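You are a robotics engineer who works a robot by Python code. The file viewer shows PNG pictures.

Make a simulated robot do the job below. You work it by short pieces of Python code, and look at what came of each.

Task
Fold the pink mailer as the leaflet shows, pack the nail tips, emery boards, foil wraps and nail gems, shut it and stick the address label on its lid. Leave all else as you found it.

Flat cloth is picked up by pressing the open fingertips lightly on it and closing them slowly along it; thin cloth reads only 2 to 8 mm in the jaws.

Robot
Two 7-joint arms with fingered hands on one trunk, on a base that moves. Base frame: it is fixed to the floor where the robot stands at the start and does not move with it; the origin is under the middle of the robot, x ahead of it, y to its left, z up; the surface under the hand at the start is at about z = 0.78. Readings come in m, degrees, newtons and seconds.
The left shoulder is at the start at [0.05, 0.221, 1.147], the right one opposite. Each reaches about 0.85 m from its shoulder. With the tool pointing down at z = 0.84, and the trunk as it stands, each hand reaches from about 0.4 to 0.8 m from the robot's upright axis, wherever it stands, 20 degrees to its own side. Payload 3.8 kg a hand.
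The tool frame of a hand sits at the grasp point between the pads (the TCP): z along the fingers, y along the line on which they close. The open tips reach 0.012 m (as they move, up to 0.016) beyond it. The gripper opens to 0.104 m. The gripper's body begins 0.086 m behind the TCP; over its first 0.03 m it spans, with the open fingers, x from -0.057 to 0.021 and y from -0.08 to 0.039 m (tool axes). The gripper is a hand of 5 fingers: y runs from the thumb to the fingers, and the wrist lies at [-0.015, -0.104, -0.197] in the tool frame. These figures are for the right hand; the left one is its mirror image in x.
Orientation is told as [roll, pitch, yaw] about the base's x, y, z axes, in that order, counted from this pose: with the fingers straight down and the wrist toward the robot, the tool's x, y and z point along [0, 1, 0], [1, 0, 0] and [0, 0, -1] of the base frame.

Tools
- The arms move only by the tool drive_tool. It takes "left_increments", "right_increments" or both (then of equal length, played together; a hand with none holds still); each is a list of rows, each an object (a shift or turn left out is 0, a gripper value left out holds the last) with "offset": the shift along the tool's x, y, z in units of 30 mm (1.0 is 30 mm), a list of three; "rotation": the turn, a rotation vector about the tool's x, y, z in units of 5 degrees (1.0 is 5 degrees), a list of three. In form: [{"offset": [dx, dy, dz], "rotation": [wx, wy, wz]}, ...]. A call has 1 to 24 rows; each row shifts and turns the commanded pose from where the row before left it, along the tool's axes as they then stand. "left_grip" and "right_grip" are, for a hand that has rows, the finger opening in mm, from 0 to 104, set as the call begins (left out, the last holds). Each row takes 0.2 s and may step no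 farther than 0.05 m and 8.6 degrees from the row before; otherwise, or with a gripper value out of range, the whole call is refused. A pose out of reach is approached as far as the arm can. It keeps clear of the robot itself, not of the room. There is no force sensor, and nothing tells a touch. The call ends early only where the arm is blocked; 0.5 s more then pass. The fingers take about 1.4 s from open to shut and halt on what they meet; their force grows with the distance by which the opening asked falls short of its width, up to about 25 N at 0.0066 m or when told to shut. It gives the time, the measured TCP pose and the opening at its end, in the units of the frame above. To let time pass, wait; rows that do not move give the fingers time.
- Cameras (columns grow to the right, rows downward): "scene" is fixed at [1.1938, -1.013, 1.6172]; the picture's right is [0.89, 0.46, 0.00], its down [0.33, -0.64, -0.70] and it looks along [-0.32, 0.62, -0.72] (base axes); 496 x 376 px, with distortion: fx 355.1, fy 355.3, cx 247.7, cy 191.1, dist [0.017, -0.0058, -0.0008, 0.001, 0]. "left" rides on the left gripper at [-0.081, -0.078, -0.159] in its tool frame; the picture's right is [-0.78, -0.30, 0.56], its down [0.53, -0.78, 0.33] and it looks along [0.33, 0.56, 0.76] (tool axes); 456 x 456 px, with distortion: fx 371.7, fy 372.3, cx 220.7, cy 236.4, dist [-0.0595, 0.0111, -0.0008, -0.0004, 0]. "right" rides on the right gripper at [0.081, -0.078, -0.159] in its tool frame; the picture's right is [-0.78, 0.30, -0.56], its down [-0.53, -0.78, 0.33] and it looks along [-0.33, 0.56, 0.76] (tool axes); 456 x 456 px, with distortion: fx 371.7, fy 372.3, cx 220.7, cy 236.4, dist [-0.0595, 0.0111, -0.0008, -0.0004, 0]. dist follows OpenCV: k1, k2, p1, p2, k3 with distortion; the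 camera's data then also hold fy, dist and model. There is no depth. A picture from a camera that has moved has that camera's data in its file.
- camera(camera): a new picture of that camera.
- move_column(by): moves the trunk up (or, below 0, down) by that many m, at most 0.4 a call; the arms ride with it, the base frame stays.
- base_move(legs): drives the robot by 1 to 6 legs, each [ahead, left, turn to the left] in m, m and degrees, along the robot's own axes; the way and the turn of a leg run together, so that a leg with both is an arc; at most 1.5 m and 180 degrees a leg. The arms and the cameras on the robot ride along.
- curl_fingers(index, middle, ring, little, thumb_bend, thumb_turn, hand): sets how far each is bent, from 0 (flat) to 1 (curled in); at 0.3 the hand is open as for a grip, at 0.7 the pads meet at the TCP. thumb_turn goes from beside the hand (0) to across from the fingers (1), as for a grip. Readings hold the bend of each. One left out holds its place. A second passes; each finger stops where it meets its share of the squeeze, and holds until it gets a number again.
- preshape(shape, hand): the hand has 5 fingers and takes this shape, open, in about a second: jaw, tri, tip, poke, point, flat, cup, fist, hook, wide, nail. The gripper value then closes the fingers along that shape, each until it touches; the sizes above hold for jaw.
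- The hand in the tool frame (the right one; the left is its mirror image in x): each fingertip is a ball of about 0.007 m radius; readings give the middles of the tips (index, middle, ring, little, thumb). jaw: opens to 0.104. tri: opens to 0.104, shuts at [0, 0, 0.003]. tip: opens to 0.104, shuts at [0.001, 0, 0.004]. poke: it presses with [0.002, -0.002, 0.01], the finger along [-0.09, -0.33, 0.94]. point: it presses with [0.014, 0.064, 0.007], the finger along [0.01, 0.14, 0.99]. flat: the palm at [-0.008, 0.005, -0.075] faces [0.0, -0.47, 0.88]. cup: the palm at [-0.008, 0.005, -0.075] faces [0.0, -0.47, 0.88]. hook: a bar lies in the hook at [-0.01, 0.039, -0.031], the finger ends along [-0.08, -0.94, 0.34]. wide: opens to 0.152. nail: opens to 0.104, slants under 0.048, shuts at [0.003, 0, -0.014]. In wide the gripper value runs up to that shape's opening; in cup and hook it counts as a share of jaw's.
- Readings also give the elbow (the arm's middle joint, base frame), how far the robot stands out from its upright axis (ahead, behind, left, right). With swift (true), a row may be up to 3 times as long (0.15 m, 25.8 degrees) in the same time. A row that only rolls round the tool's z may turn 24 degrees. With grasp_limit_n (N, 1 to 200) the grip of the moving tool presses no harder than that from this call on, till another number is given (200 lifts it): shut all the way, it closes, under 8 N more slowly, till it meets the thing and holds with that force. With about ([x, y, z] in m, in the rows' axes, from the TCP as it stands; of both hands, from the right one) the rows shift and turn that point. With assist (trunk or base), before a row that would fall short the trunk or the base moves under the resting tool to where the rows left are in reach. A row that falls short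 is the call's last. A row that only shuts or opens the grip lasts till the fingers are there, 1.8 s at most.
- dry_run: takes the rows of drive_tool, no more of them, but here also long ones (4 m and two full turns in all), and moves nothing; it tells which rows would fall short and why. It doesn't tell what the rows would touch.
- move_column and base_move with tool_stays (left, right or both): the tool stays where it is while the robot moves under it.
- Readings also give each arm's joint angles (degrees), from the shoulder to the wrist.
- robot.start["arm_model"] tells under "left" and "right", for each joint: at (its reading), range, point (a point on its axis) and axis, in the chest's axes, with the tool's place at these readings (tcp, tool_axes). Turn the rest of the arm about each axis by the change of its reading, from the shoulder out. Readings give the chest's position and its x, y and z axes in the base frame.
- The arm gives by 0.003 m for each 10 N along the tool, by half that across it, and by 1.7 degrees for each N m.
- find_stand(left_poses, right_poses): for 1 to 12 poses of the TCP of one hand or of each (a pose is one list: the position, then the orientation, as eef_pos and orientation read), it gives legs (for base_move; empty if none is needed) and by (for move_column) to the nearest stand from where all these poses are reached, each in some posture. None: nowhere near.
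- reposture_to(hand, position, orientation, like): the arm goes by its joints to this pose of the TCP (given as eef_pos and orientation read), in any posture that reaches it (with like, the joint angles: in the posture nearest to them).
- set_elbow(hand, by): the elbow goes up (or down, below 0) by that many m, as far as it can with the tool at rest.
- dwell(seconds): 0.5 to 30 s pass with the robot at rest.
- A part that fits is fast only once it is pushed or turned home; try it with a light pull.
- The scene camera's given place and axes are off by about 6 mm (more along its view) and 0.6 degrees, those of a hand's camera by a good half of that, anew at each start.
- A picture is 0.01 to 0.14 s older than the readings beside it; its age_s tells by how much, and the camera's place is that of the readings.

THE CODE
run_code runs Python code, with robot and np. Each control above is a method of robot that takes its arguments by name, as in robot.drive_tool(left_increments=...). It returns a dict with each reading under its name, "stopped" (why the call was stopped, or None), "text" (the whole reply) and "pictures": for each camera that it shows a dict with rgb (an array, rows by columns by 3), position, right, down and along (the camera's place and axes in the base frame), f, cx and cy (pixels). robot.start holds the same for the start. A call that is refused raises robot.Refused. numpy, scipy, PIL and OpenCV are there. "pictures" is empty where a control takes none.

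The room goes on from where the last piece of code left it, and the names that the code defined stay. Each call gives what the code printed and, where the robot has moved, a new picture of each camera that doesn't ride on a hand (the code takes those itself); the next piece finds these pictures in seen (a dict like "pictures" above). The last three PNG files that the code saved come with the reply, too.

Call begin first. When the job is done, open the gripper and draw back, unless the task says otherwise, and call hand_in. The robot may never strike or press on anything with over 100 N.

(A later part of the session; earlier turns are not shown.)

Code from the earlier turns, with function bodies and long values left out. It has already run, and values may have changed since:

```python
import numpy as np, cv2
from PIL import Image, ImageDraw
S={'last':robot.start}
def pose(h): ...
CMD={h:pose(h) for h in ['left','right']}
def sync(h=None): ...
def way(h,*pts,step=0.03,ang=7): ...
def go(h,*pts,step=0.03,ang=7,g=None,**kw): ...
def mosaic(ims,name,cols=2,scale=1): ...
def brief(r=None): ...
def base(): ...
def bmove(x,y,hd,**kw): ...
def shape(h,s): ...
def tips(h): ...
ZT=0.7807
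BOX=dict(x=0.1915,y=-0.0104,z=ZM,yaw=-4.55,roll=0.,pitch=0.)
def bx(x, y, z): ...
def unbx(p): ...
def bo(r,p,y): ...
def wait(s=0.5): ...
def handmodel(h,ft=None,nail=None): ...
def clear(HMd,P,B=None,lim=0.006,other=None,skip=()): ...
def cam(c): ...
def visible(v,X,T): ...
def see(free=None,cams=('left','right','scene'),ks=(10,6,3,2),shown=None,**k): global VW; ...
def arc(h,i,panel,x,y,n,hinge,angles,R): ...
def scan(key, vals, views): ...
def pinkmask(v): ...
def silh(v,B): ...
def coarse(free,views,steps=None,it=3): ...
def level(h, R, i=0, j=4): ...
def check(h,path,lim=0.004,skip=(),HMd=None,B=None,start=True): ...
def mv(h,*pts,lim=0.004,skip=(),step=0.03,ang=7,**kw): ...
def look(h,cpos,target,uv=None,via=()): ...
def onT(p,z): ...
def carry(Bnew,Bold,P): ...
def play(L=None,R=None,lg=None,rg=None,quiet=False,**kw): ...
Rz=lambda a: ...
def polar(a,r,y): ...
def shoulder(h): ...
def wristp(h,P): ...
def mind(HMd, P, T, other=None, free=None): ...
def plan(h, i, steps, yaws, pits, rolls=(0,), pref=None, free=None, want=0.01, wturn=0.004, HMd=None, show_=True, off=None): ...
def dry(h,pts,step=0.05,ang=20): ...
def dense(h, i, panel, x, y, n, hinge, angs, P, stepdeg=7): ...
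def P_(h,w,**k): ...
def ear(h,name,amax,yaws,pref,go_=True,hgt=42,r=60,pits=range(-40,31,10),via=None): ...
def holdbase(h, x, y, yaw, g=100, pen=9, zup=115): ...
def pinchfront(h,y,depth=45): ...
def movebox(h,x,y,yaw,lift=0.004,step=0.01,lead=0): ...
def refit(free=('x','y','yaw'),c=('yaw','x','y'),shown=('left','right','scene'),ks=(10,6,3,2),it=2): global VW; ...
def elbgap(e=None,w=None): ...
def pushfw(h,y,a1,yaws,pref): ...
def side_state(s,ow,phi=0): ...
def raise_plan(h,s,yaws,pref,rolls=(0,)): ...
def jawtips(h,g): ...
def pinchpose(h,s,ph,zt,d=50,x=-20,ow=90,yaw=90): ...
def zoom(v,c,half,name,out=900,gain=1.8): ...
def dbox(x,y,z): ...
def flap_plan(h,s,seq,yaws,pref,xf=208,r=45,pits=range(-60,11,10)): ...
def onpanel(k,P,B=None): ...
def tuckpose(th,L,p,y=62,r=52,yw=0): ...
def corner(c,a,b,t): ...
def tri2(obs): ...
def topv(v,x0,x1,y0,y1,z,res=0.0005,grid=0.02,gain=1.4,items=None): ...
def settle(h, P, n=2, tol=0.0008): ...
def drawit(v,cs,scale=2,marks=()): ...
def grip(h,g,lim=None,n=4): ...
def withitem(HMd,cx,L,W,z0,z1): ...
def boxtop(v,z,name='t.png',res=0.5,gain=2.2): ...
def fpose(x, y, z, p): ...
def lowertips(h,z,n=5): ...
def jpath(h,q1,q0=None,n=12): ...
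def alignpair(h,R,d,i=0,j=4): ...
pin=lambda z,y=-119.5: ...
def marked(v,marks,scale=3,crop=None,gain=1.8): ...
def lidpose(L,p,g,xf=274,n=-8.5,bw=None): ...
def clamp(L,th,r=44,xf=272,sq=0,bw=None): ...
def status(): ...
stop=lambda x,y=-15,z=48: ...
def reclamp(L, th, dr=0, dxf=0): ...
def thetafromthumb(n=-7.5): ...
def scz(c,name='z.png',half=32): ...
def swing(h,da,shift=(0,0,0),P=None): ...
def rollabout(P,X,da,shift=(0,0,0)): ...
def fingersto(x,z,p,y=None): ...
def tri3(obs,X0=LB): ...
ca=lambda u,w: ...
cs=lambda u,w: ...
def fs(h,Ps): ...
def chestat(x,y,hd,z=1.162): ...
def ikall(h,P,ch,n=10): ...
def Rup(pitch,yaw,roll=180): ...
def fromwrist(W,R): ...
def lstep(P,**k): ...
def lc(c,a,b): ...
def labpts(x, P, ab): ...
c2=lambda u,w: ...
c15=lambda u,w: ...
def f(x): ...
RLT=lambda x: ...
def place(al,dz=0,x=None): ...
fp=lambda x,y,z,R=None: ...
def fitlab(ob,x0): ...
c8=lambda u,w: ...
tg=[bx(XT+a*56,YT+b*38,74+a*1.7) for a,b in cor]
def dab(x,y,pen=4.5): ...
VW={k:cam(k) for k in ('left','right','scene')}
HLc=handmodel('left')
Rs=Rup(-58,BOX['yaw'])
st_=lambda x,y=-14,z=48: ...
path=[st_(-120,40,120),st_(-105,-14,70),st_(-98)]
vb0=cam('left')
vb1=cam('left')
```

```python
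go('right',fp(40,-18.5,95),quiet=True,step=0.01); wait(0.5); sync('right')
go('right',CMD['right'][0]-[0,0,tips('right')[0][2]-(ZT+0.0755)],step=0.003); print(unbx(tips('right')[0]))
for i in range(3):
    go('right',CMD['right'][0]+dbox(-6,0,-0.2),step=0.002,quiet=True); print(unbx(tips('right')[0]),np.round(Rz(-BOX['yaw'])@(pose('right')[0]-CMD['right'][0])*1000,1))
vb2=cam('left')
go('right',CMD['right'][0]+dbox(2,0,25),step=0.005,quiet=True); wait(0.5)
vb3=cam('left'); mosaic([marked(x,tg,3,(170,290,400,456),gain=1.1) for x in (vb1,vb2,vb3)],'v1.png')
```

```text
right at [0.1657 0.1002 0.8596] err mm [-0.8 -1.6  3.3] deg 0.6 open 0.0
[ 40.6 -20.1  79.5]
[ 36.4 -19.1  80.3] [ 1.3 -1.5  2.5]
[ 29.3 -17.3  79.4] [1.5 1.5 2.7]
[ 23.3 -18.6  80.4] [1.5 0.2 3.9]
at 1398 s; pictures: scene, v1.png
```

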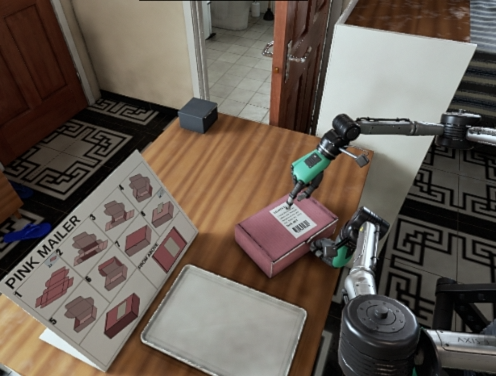

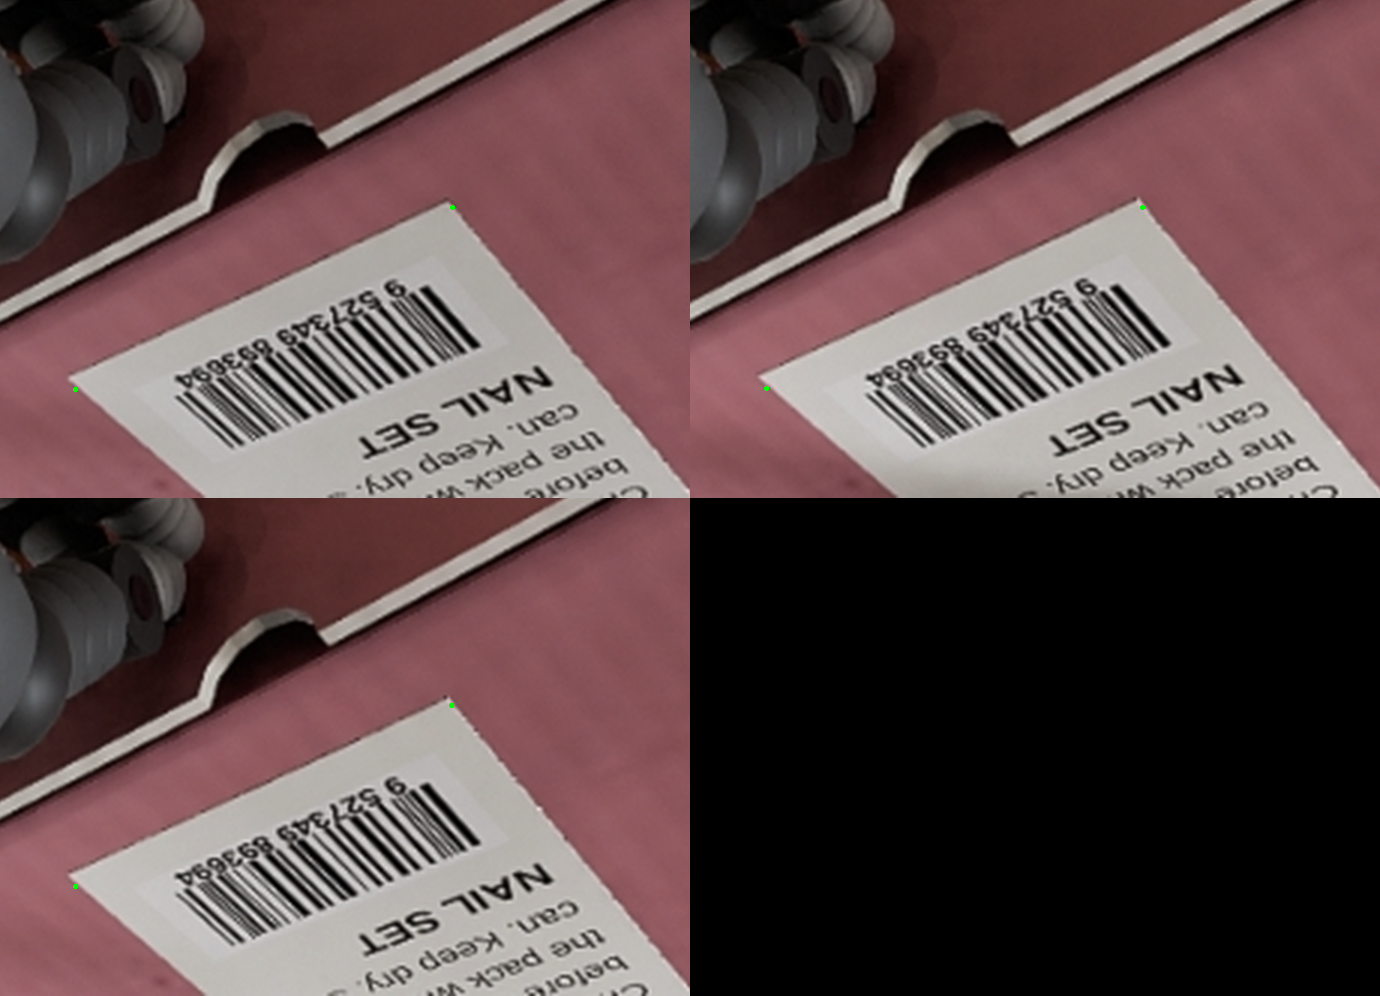

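```python
go('left',CMD['left'][0]+dbox(-20,0,5),step=0.006,quiet=True)
mv('right',CMD['right'][0]+[0,0,0.04],fp(60,-150,190,bo(0,0,70)),quiet=True); print(S['last']['right_joint angles'],round(elbgap(),3))
P=(bx(-110,60,190),Rup(-58,BOX['yaw'])); assert dry('left',[P])
mv('left',CMD['left'][0]+dbox(0,10,70),P,quiet=True)
shape('right','jaw'); grip('right',104,200,2); grip('left',104,200,5)
wait(5)
refit(free=('x','y','yaw','bw','fw','lid','owL','owR'),c=None,shown=None,ks=(3,2))
mosaic([boxtop(VW['left'],73,None,gain=1.3),boxtop(VW['right'],73,None,gain=1.3)],'t.png')
mosaic([marked(VW['left'],[],1.6,gain=1.2),marked(VW['right'],[],1.6,gain=1.2)],'v1.png')
a=Image.open('pics/001_scene.png').convert('RGB'); mosaic([a,VW['scene']],'sc1.png',2,1.45); brief()
```

```text
[59.7, 64.0, -42.5, 103.6, 86.1, -69.5, -13.9] 0.069
dry: every row is in reach
open 0.0958
open 0.1006
fit {'x': 0.1707, 'y': 0.1964, 'yaw': -28.5, 'bw': 85.8, 'fw': 90.1, 'lid': 100.7, 'owL': 91.2, 'owR': 89.3} med px 0.46 n 812 {'bw': 111, 'fw': 88, 'lid': 137, 'owL': 104, 'owR': 55}
t 1411.8 stopped None base [-0.399  0.259 -3.2  ] chest [-0.393  0.26   1.166]
  left [0.1008 0.3034 0.9705] [  0.   58.3 150.9] open 0.1006 q [108.6, 46.0, -101.6, 120.4, 78.4, -69.1, -128.4] elb [-0.108  0.653  1.197]
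  right [ 0.1118 -0.0195  0.971 ] [ 0.1  0.  41.4] open 0.0958 q [59.3, 63.9, -42.7, 103.3, 85.9, -69.3, -14.1] elb [-0.251 -0.224  1.089]
at 1412 s; pictures: scene, t.png, v1.png, sc1.png
```

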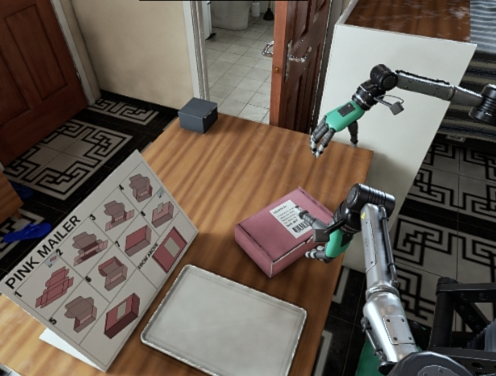

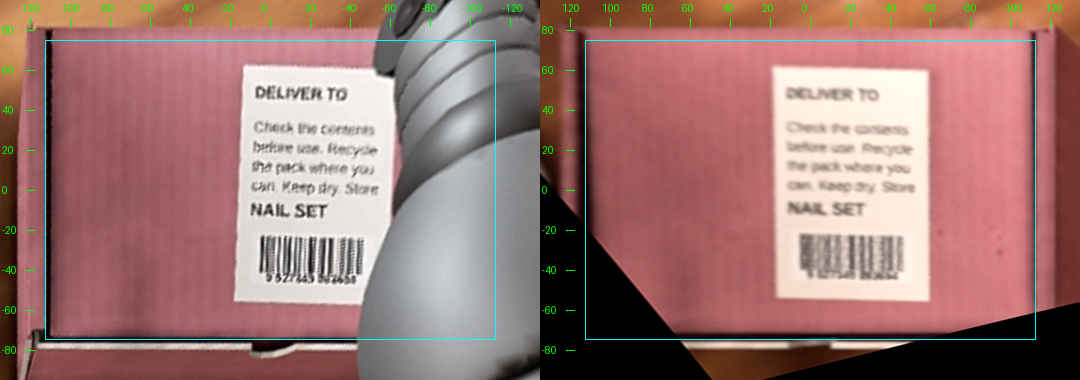

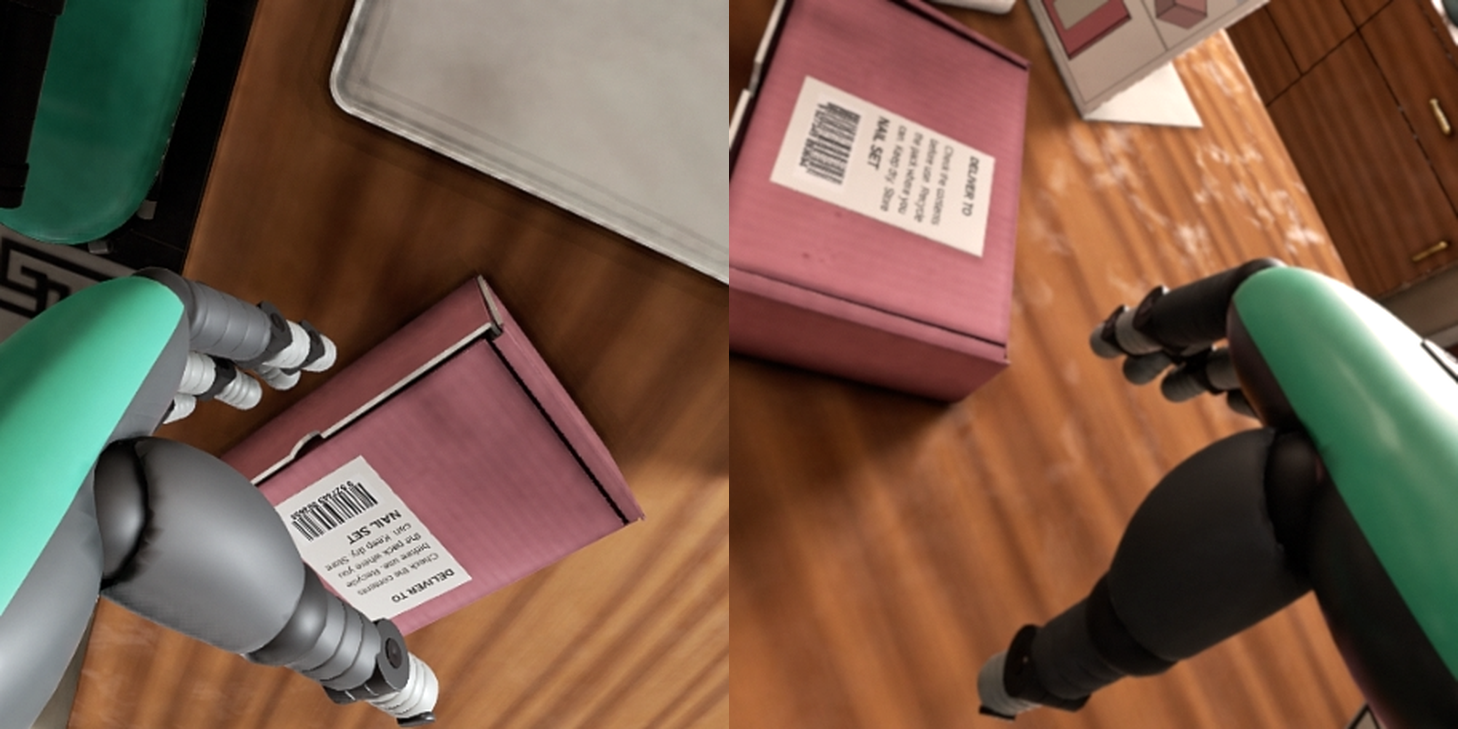

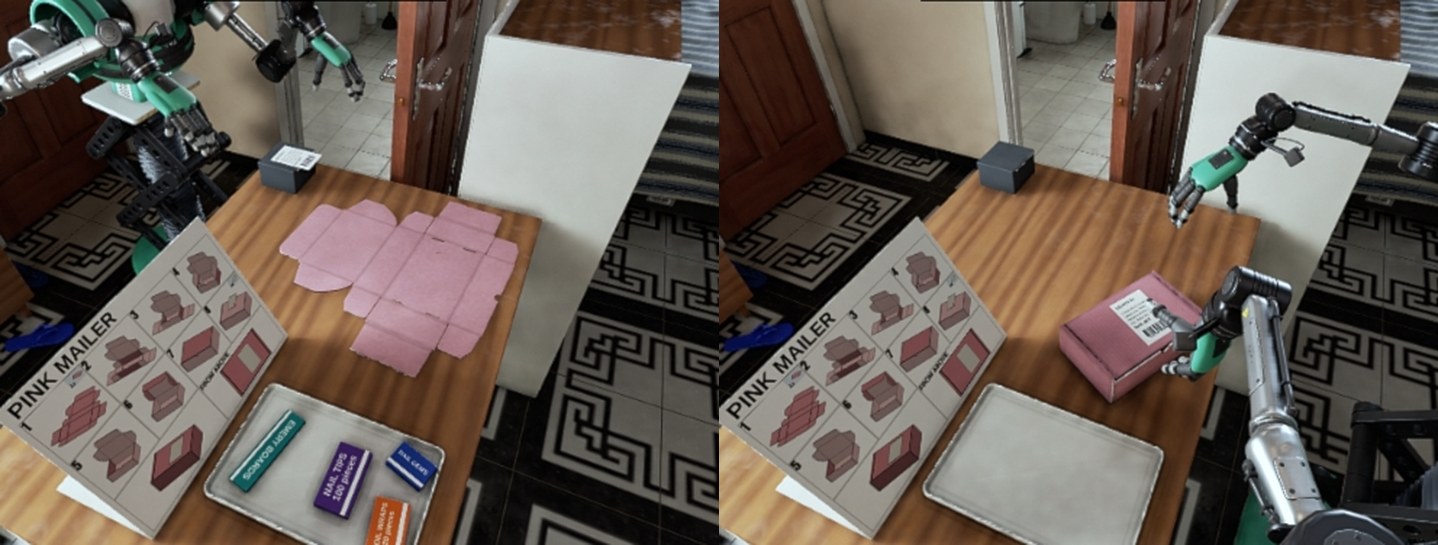

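```python
bmove(base()[0]-0.18,base()[1],base()[2]); wait(15)
VW={k:cam(k) for k in ('left','right','scene')}
mosaic([zoom(VW['scene'],bx(0,0,50),65,None,out=720,gain=1.3),marked(VW['right'],[],1.58,gain=1.3)],'z.png'); brief()
marked(VW['left'],[],1.6,gain=1.3).save('v1.png')
```

```text
base [-0.5806  0.2591 -3.2   ] None []
t 1431.2 stopped None base [-0.581  0.259 -3.2  ] chest [-0.574  0.259  1.166]
  left [-0.081  0.304  0.971] [  0.5  58.1 151.5] open 0.1006 q [108.6, 45.9, -101.5, 120.3, 79.0, -69.3, -128.6] elb [-0.291  0.655  1.2  ]
  right [-0.0686 -0.0199  0.9709] [ 0.1  0.  41.6] open 0.0958 q [59.3, 63.9, -42.7, 103.3, 85.9, -69.3, -14.1] elb [-0.431 -0.224  1.092]
at 1431 s; pictures: scene, z.png, v1.png
```

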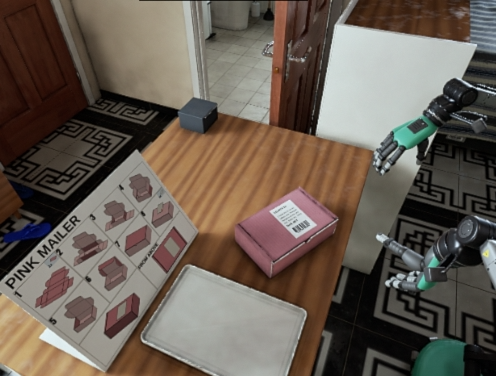

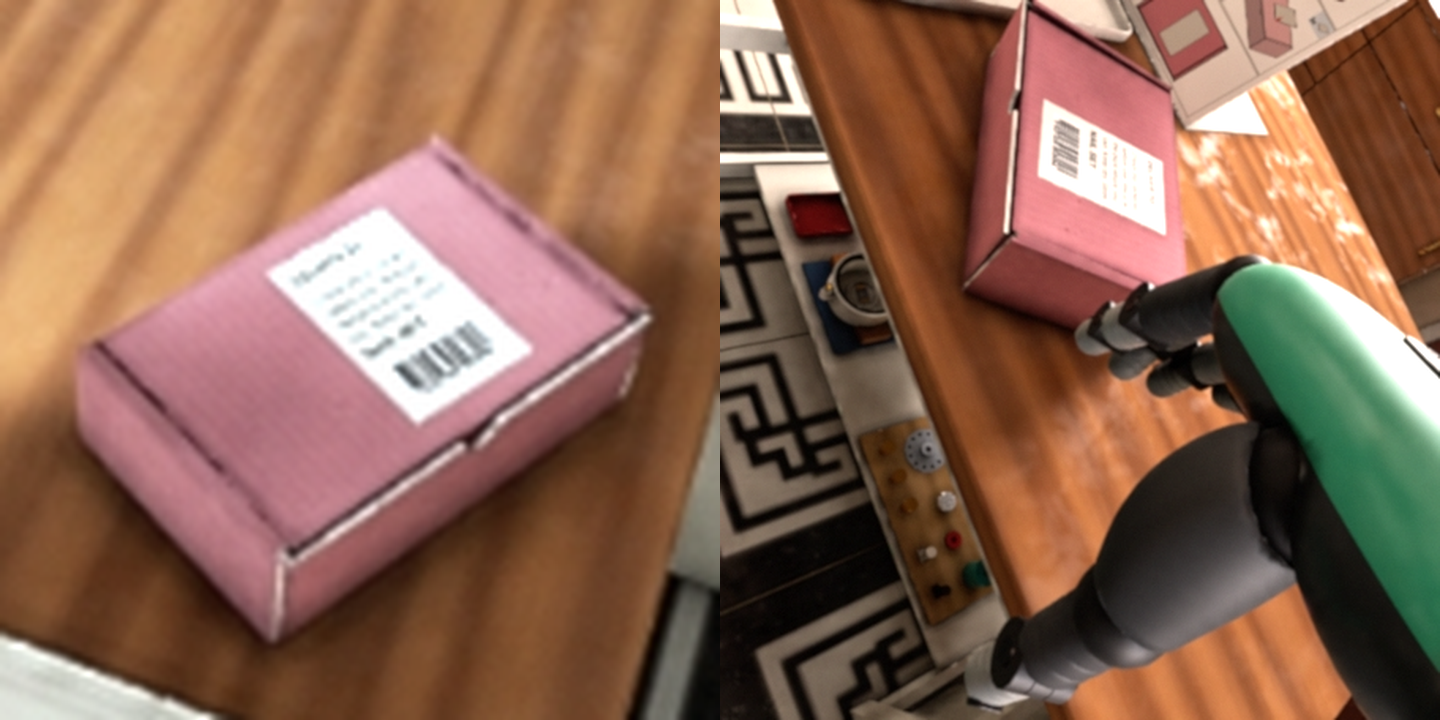

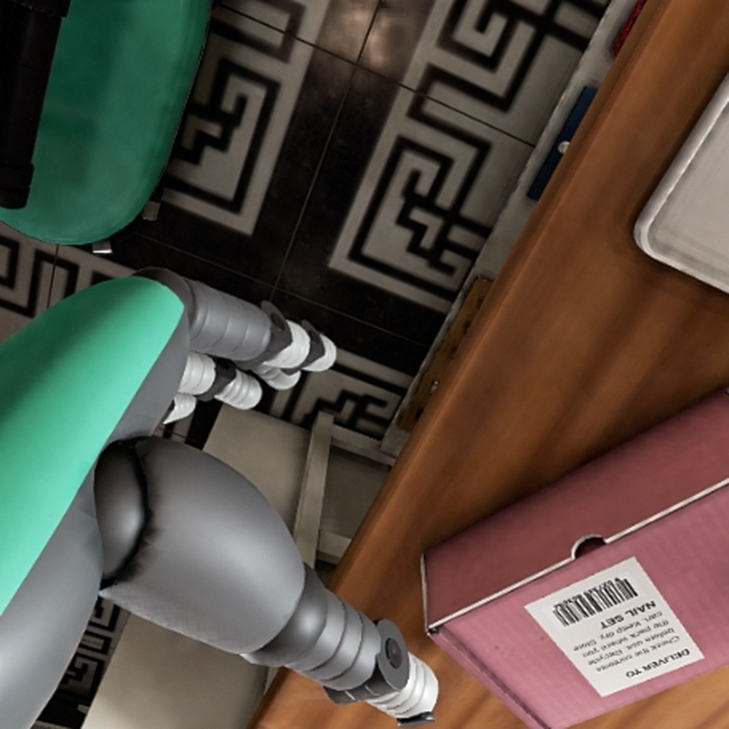

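Request:
hand_in()

```text
Handed in.
```

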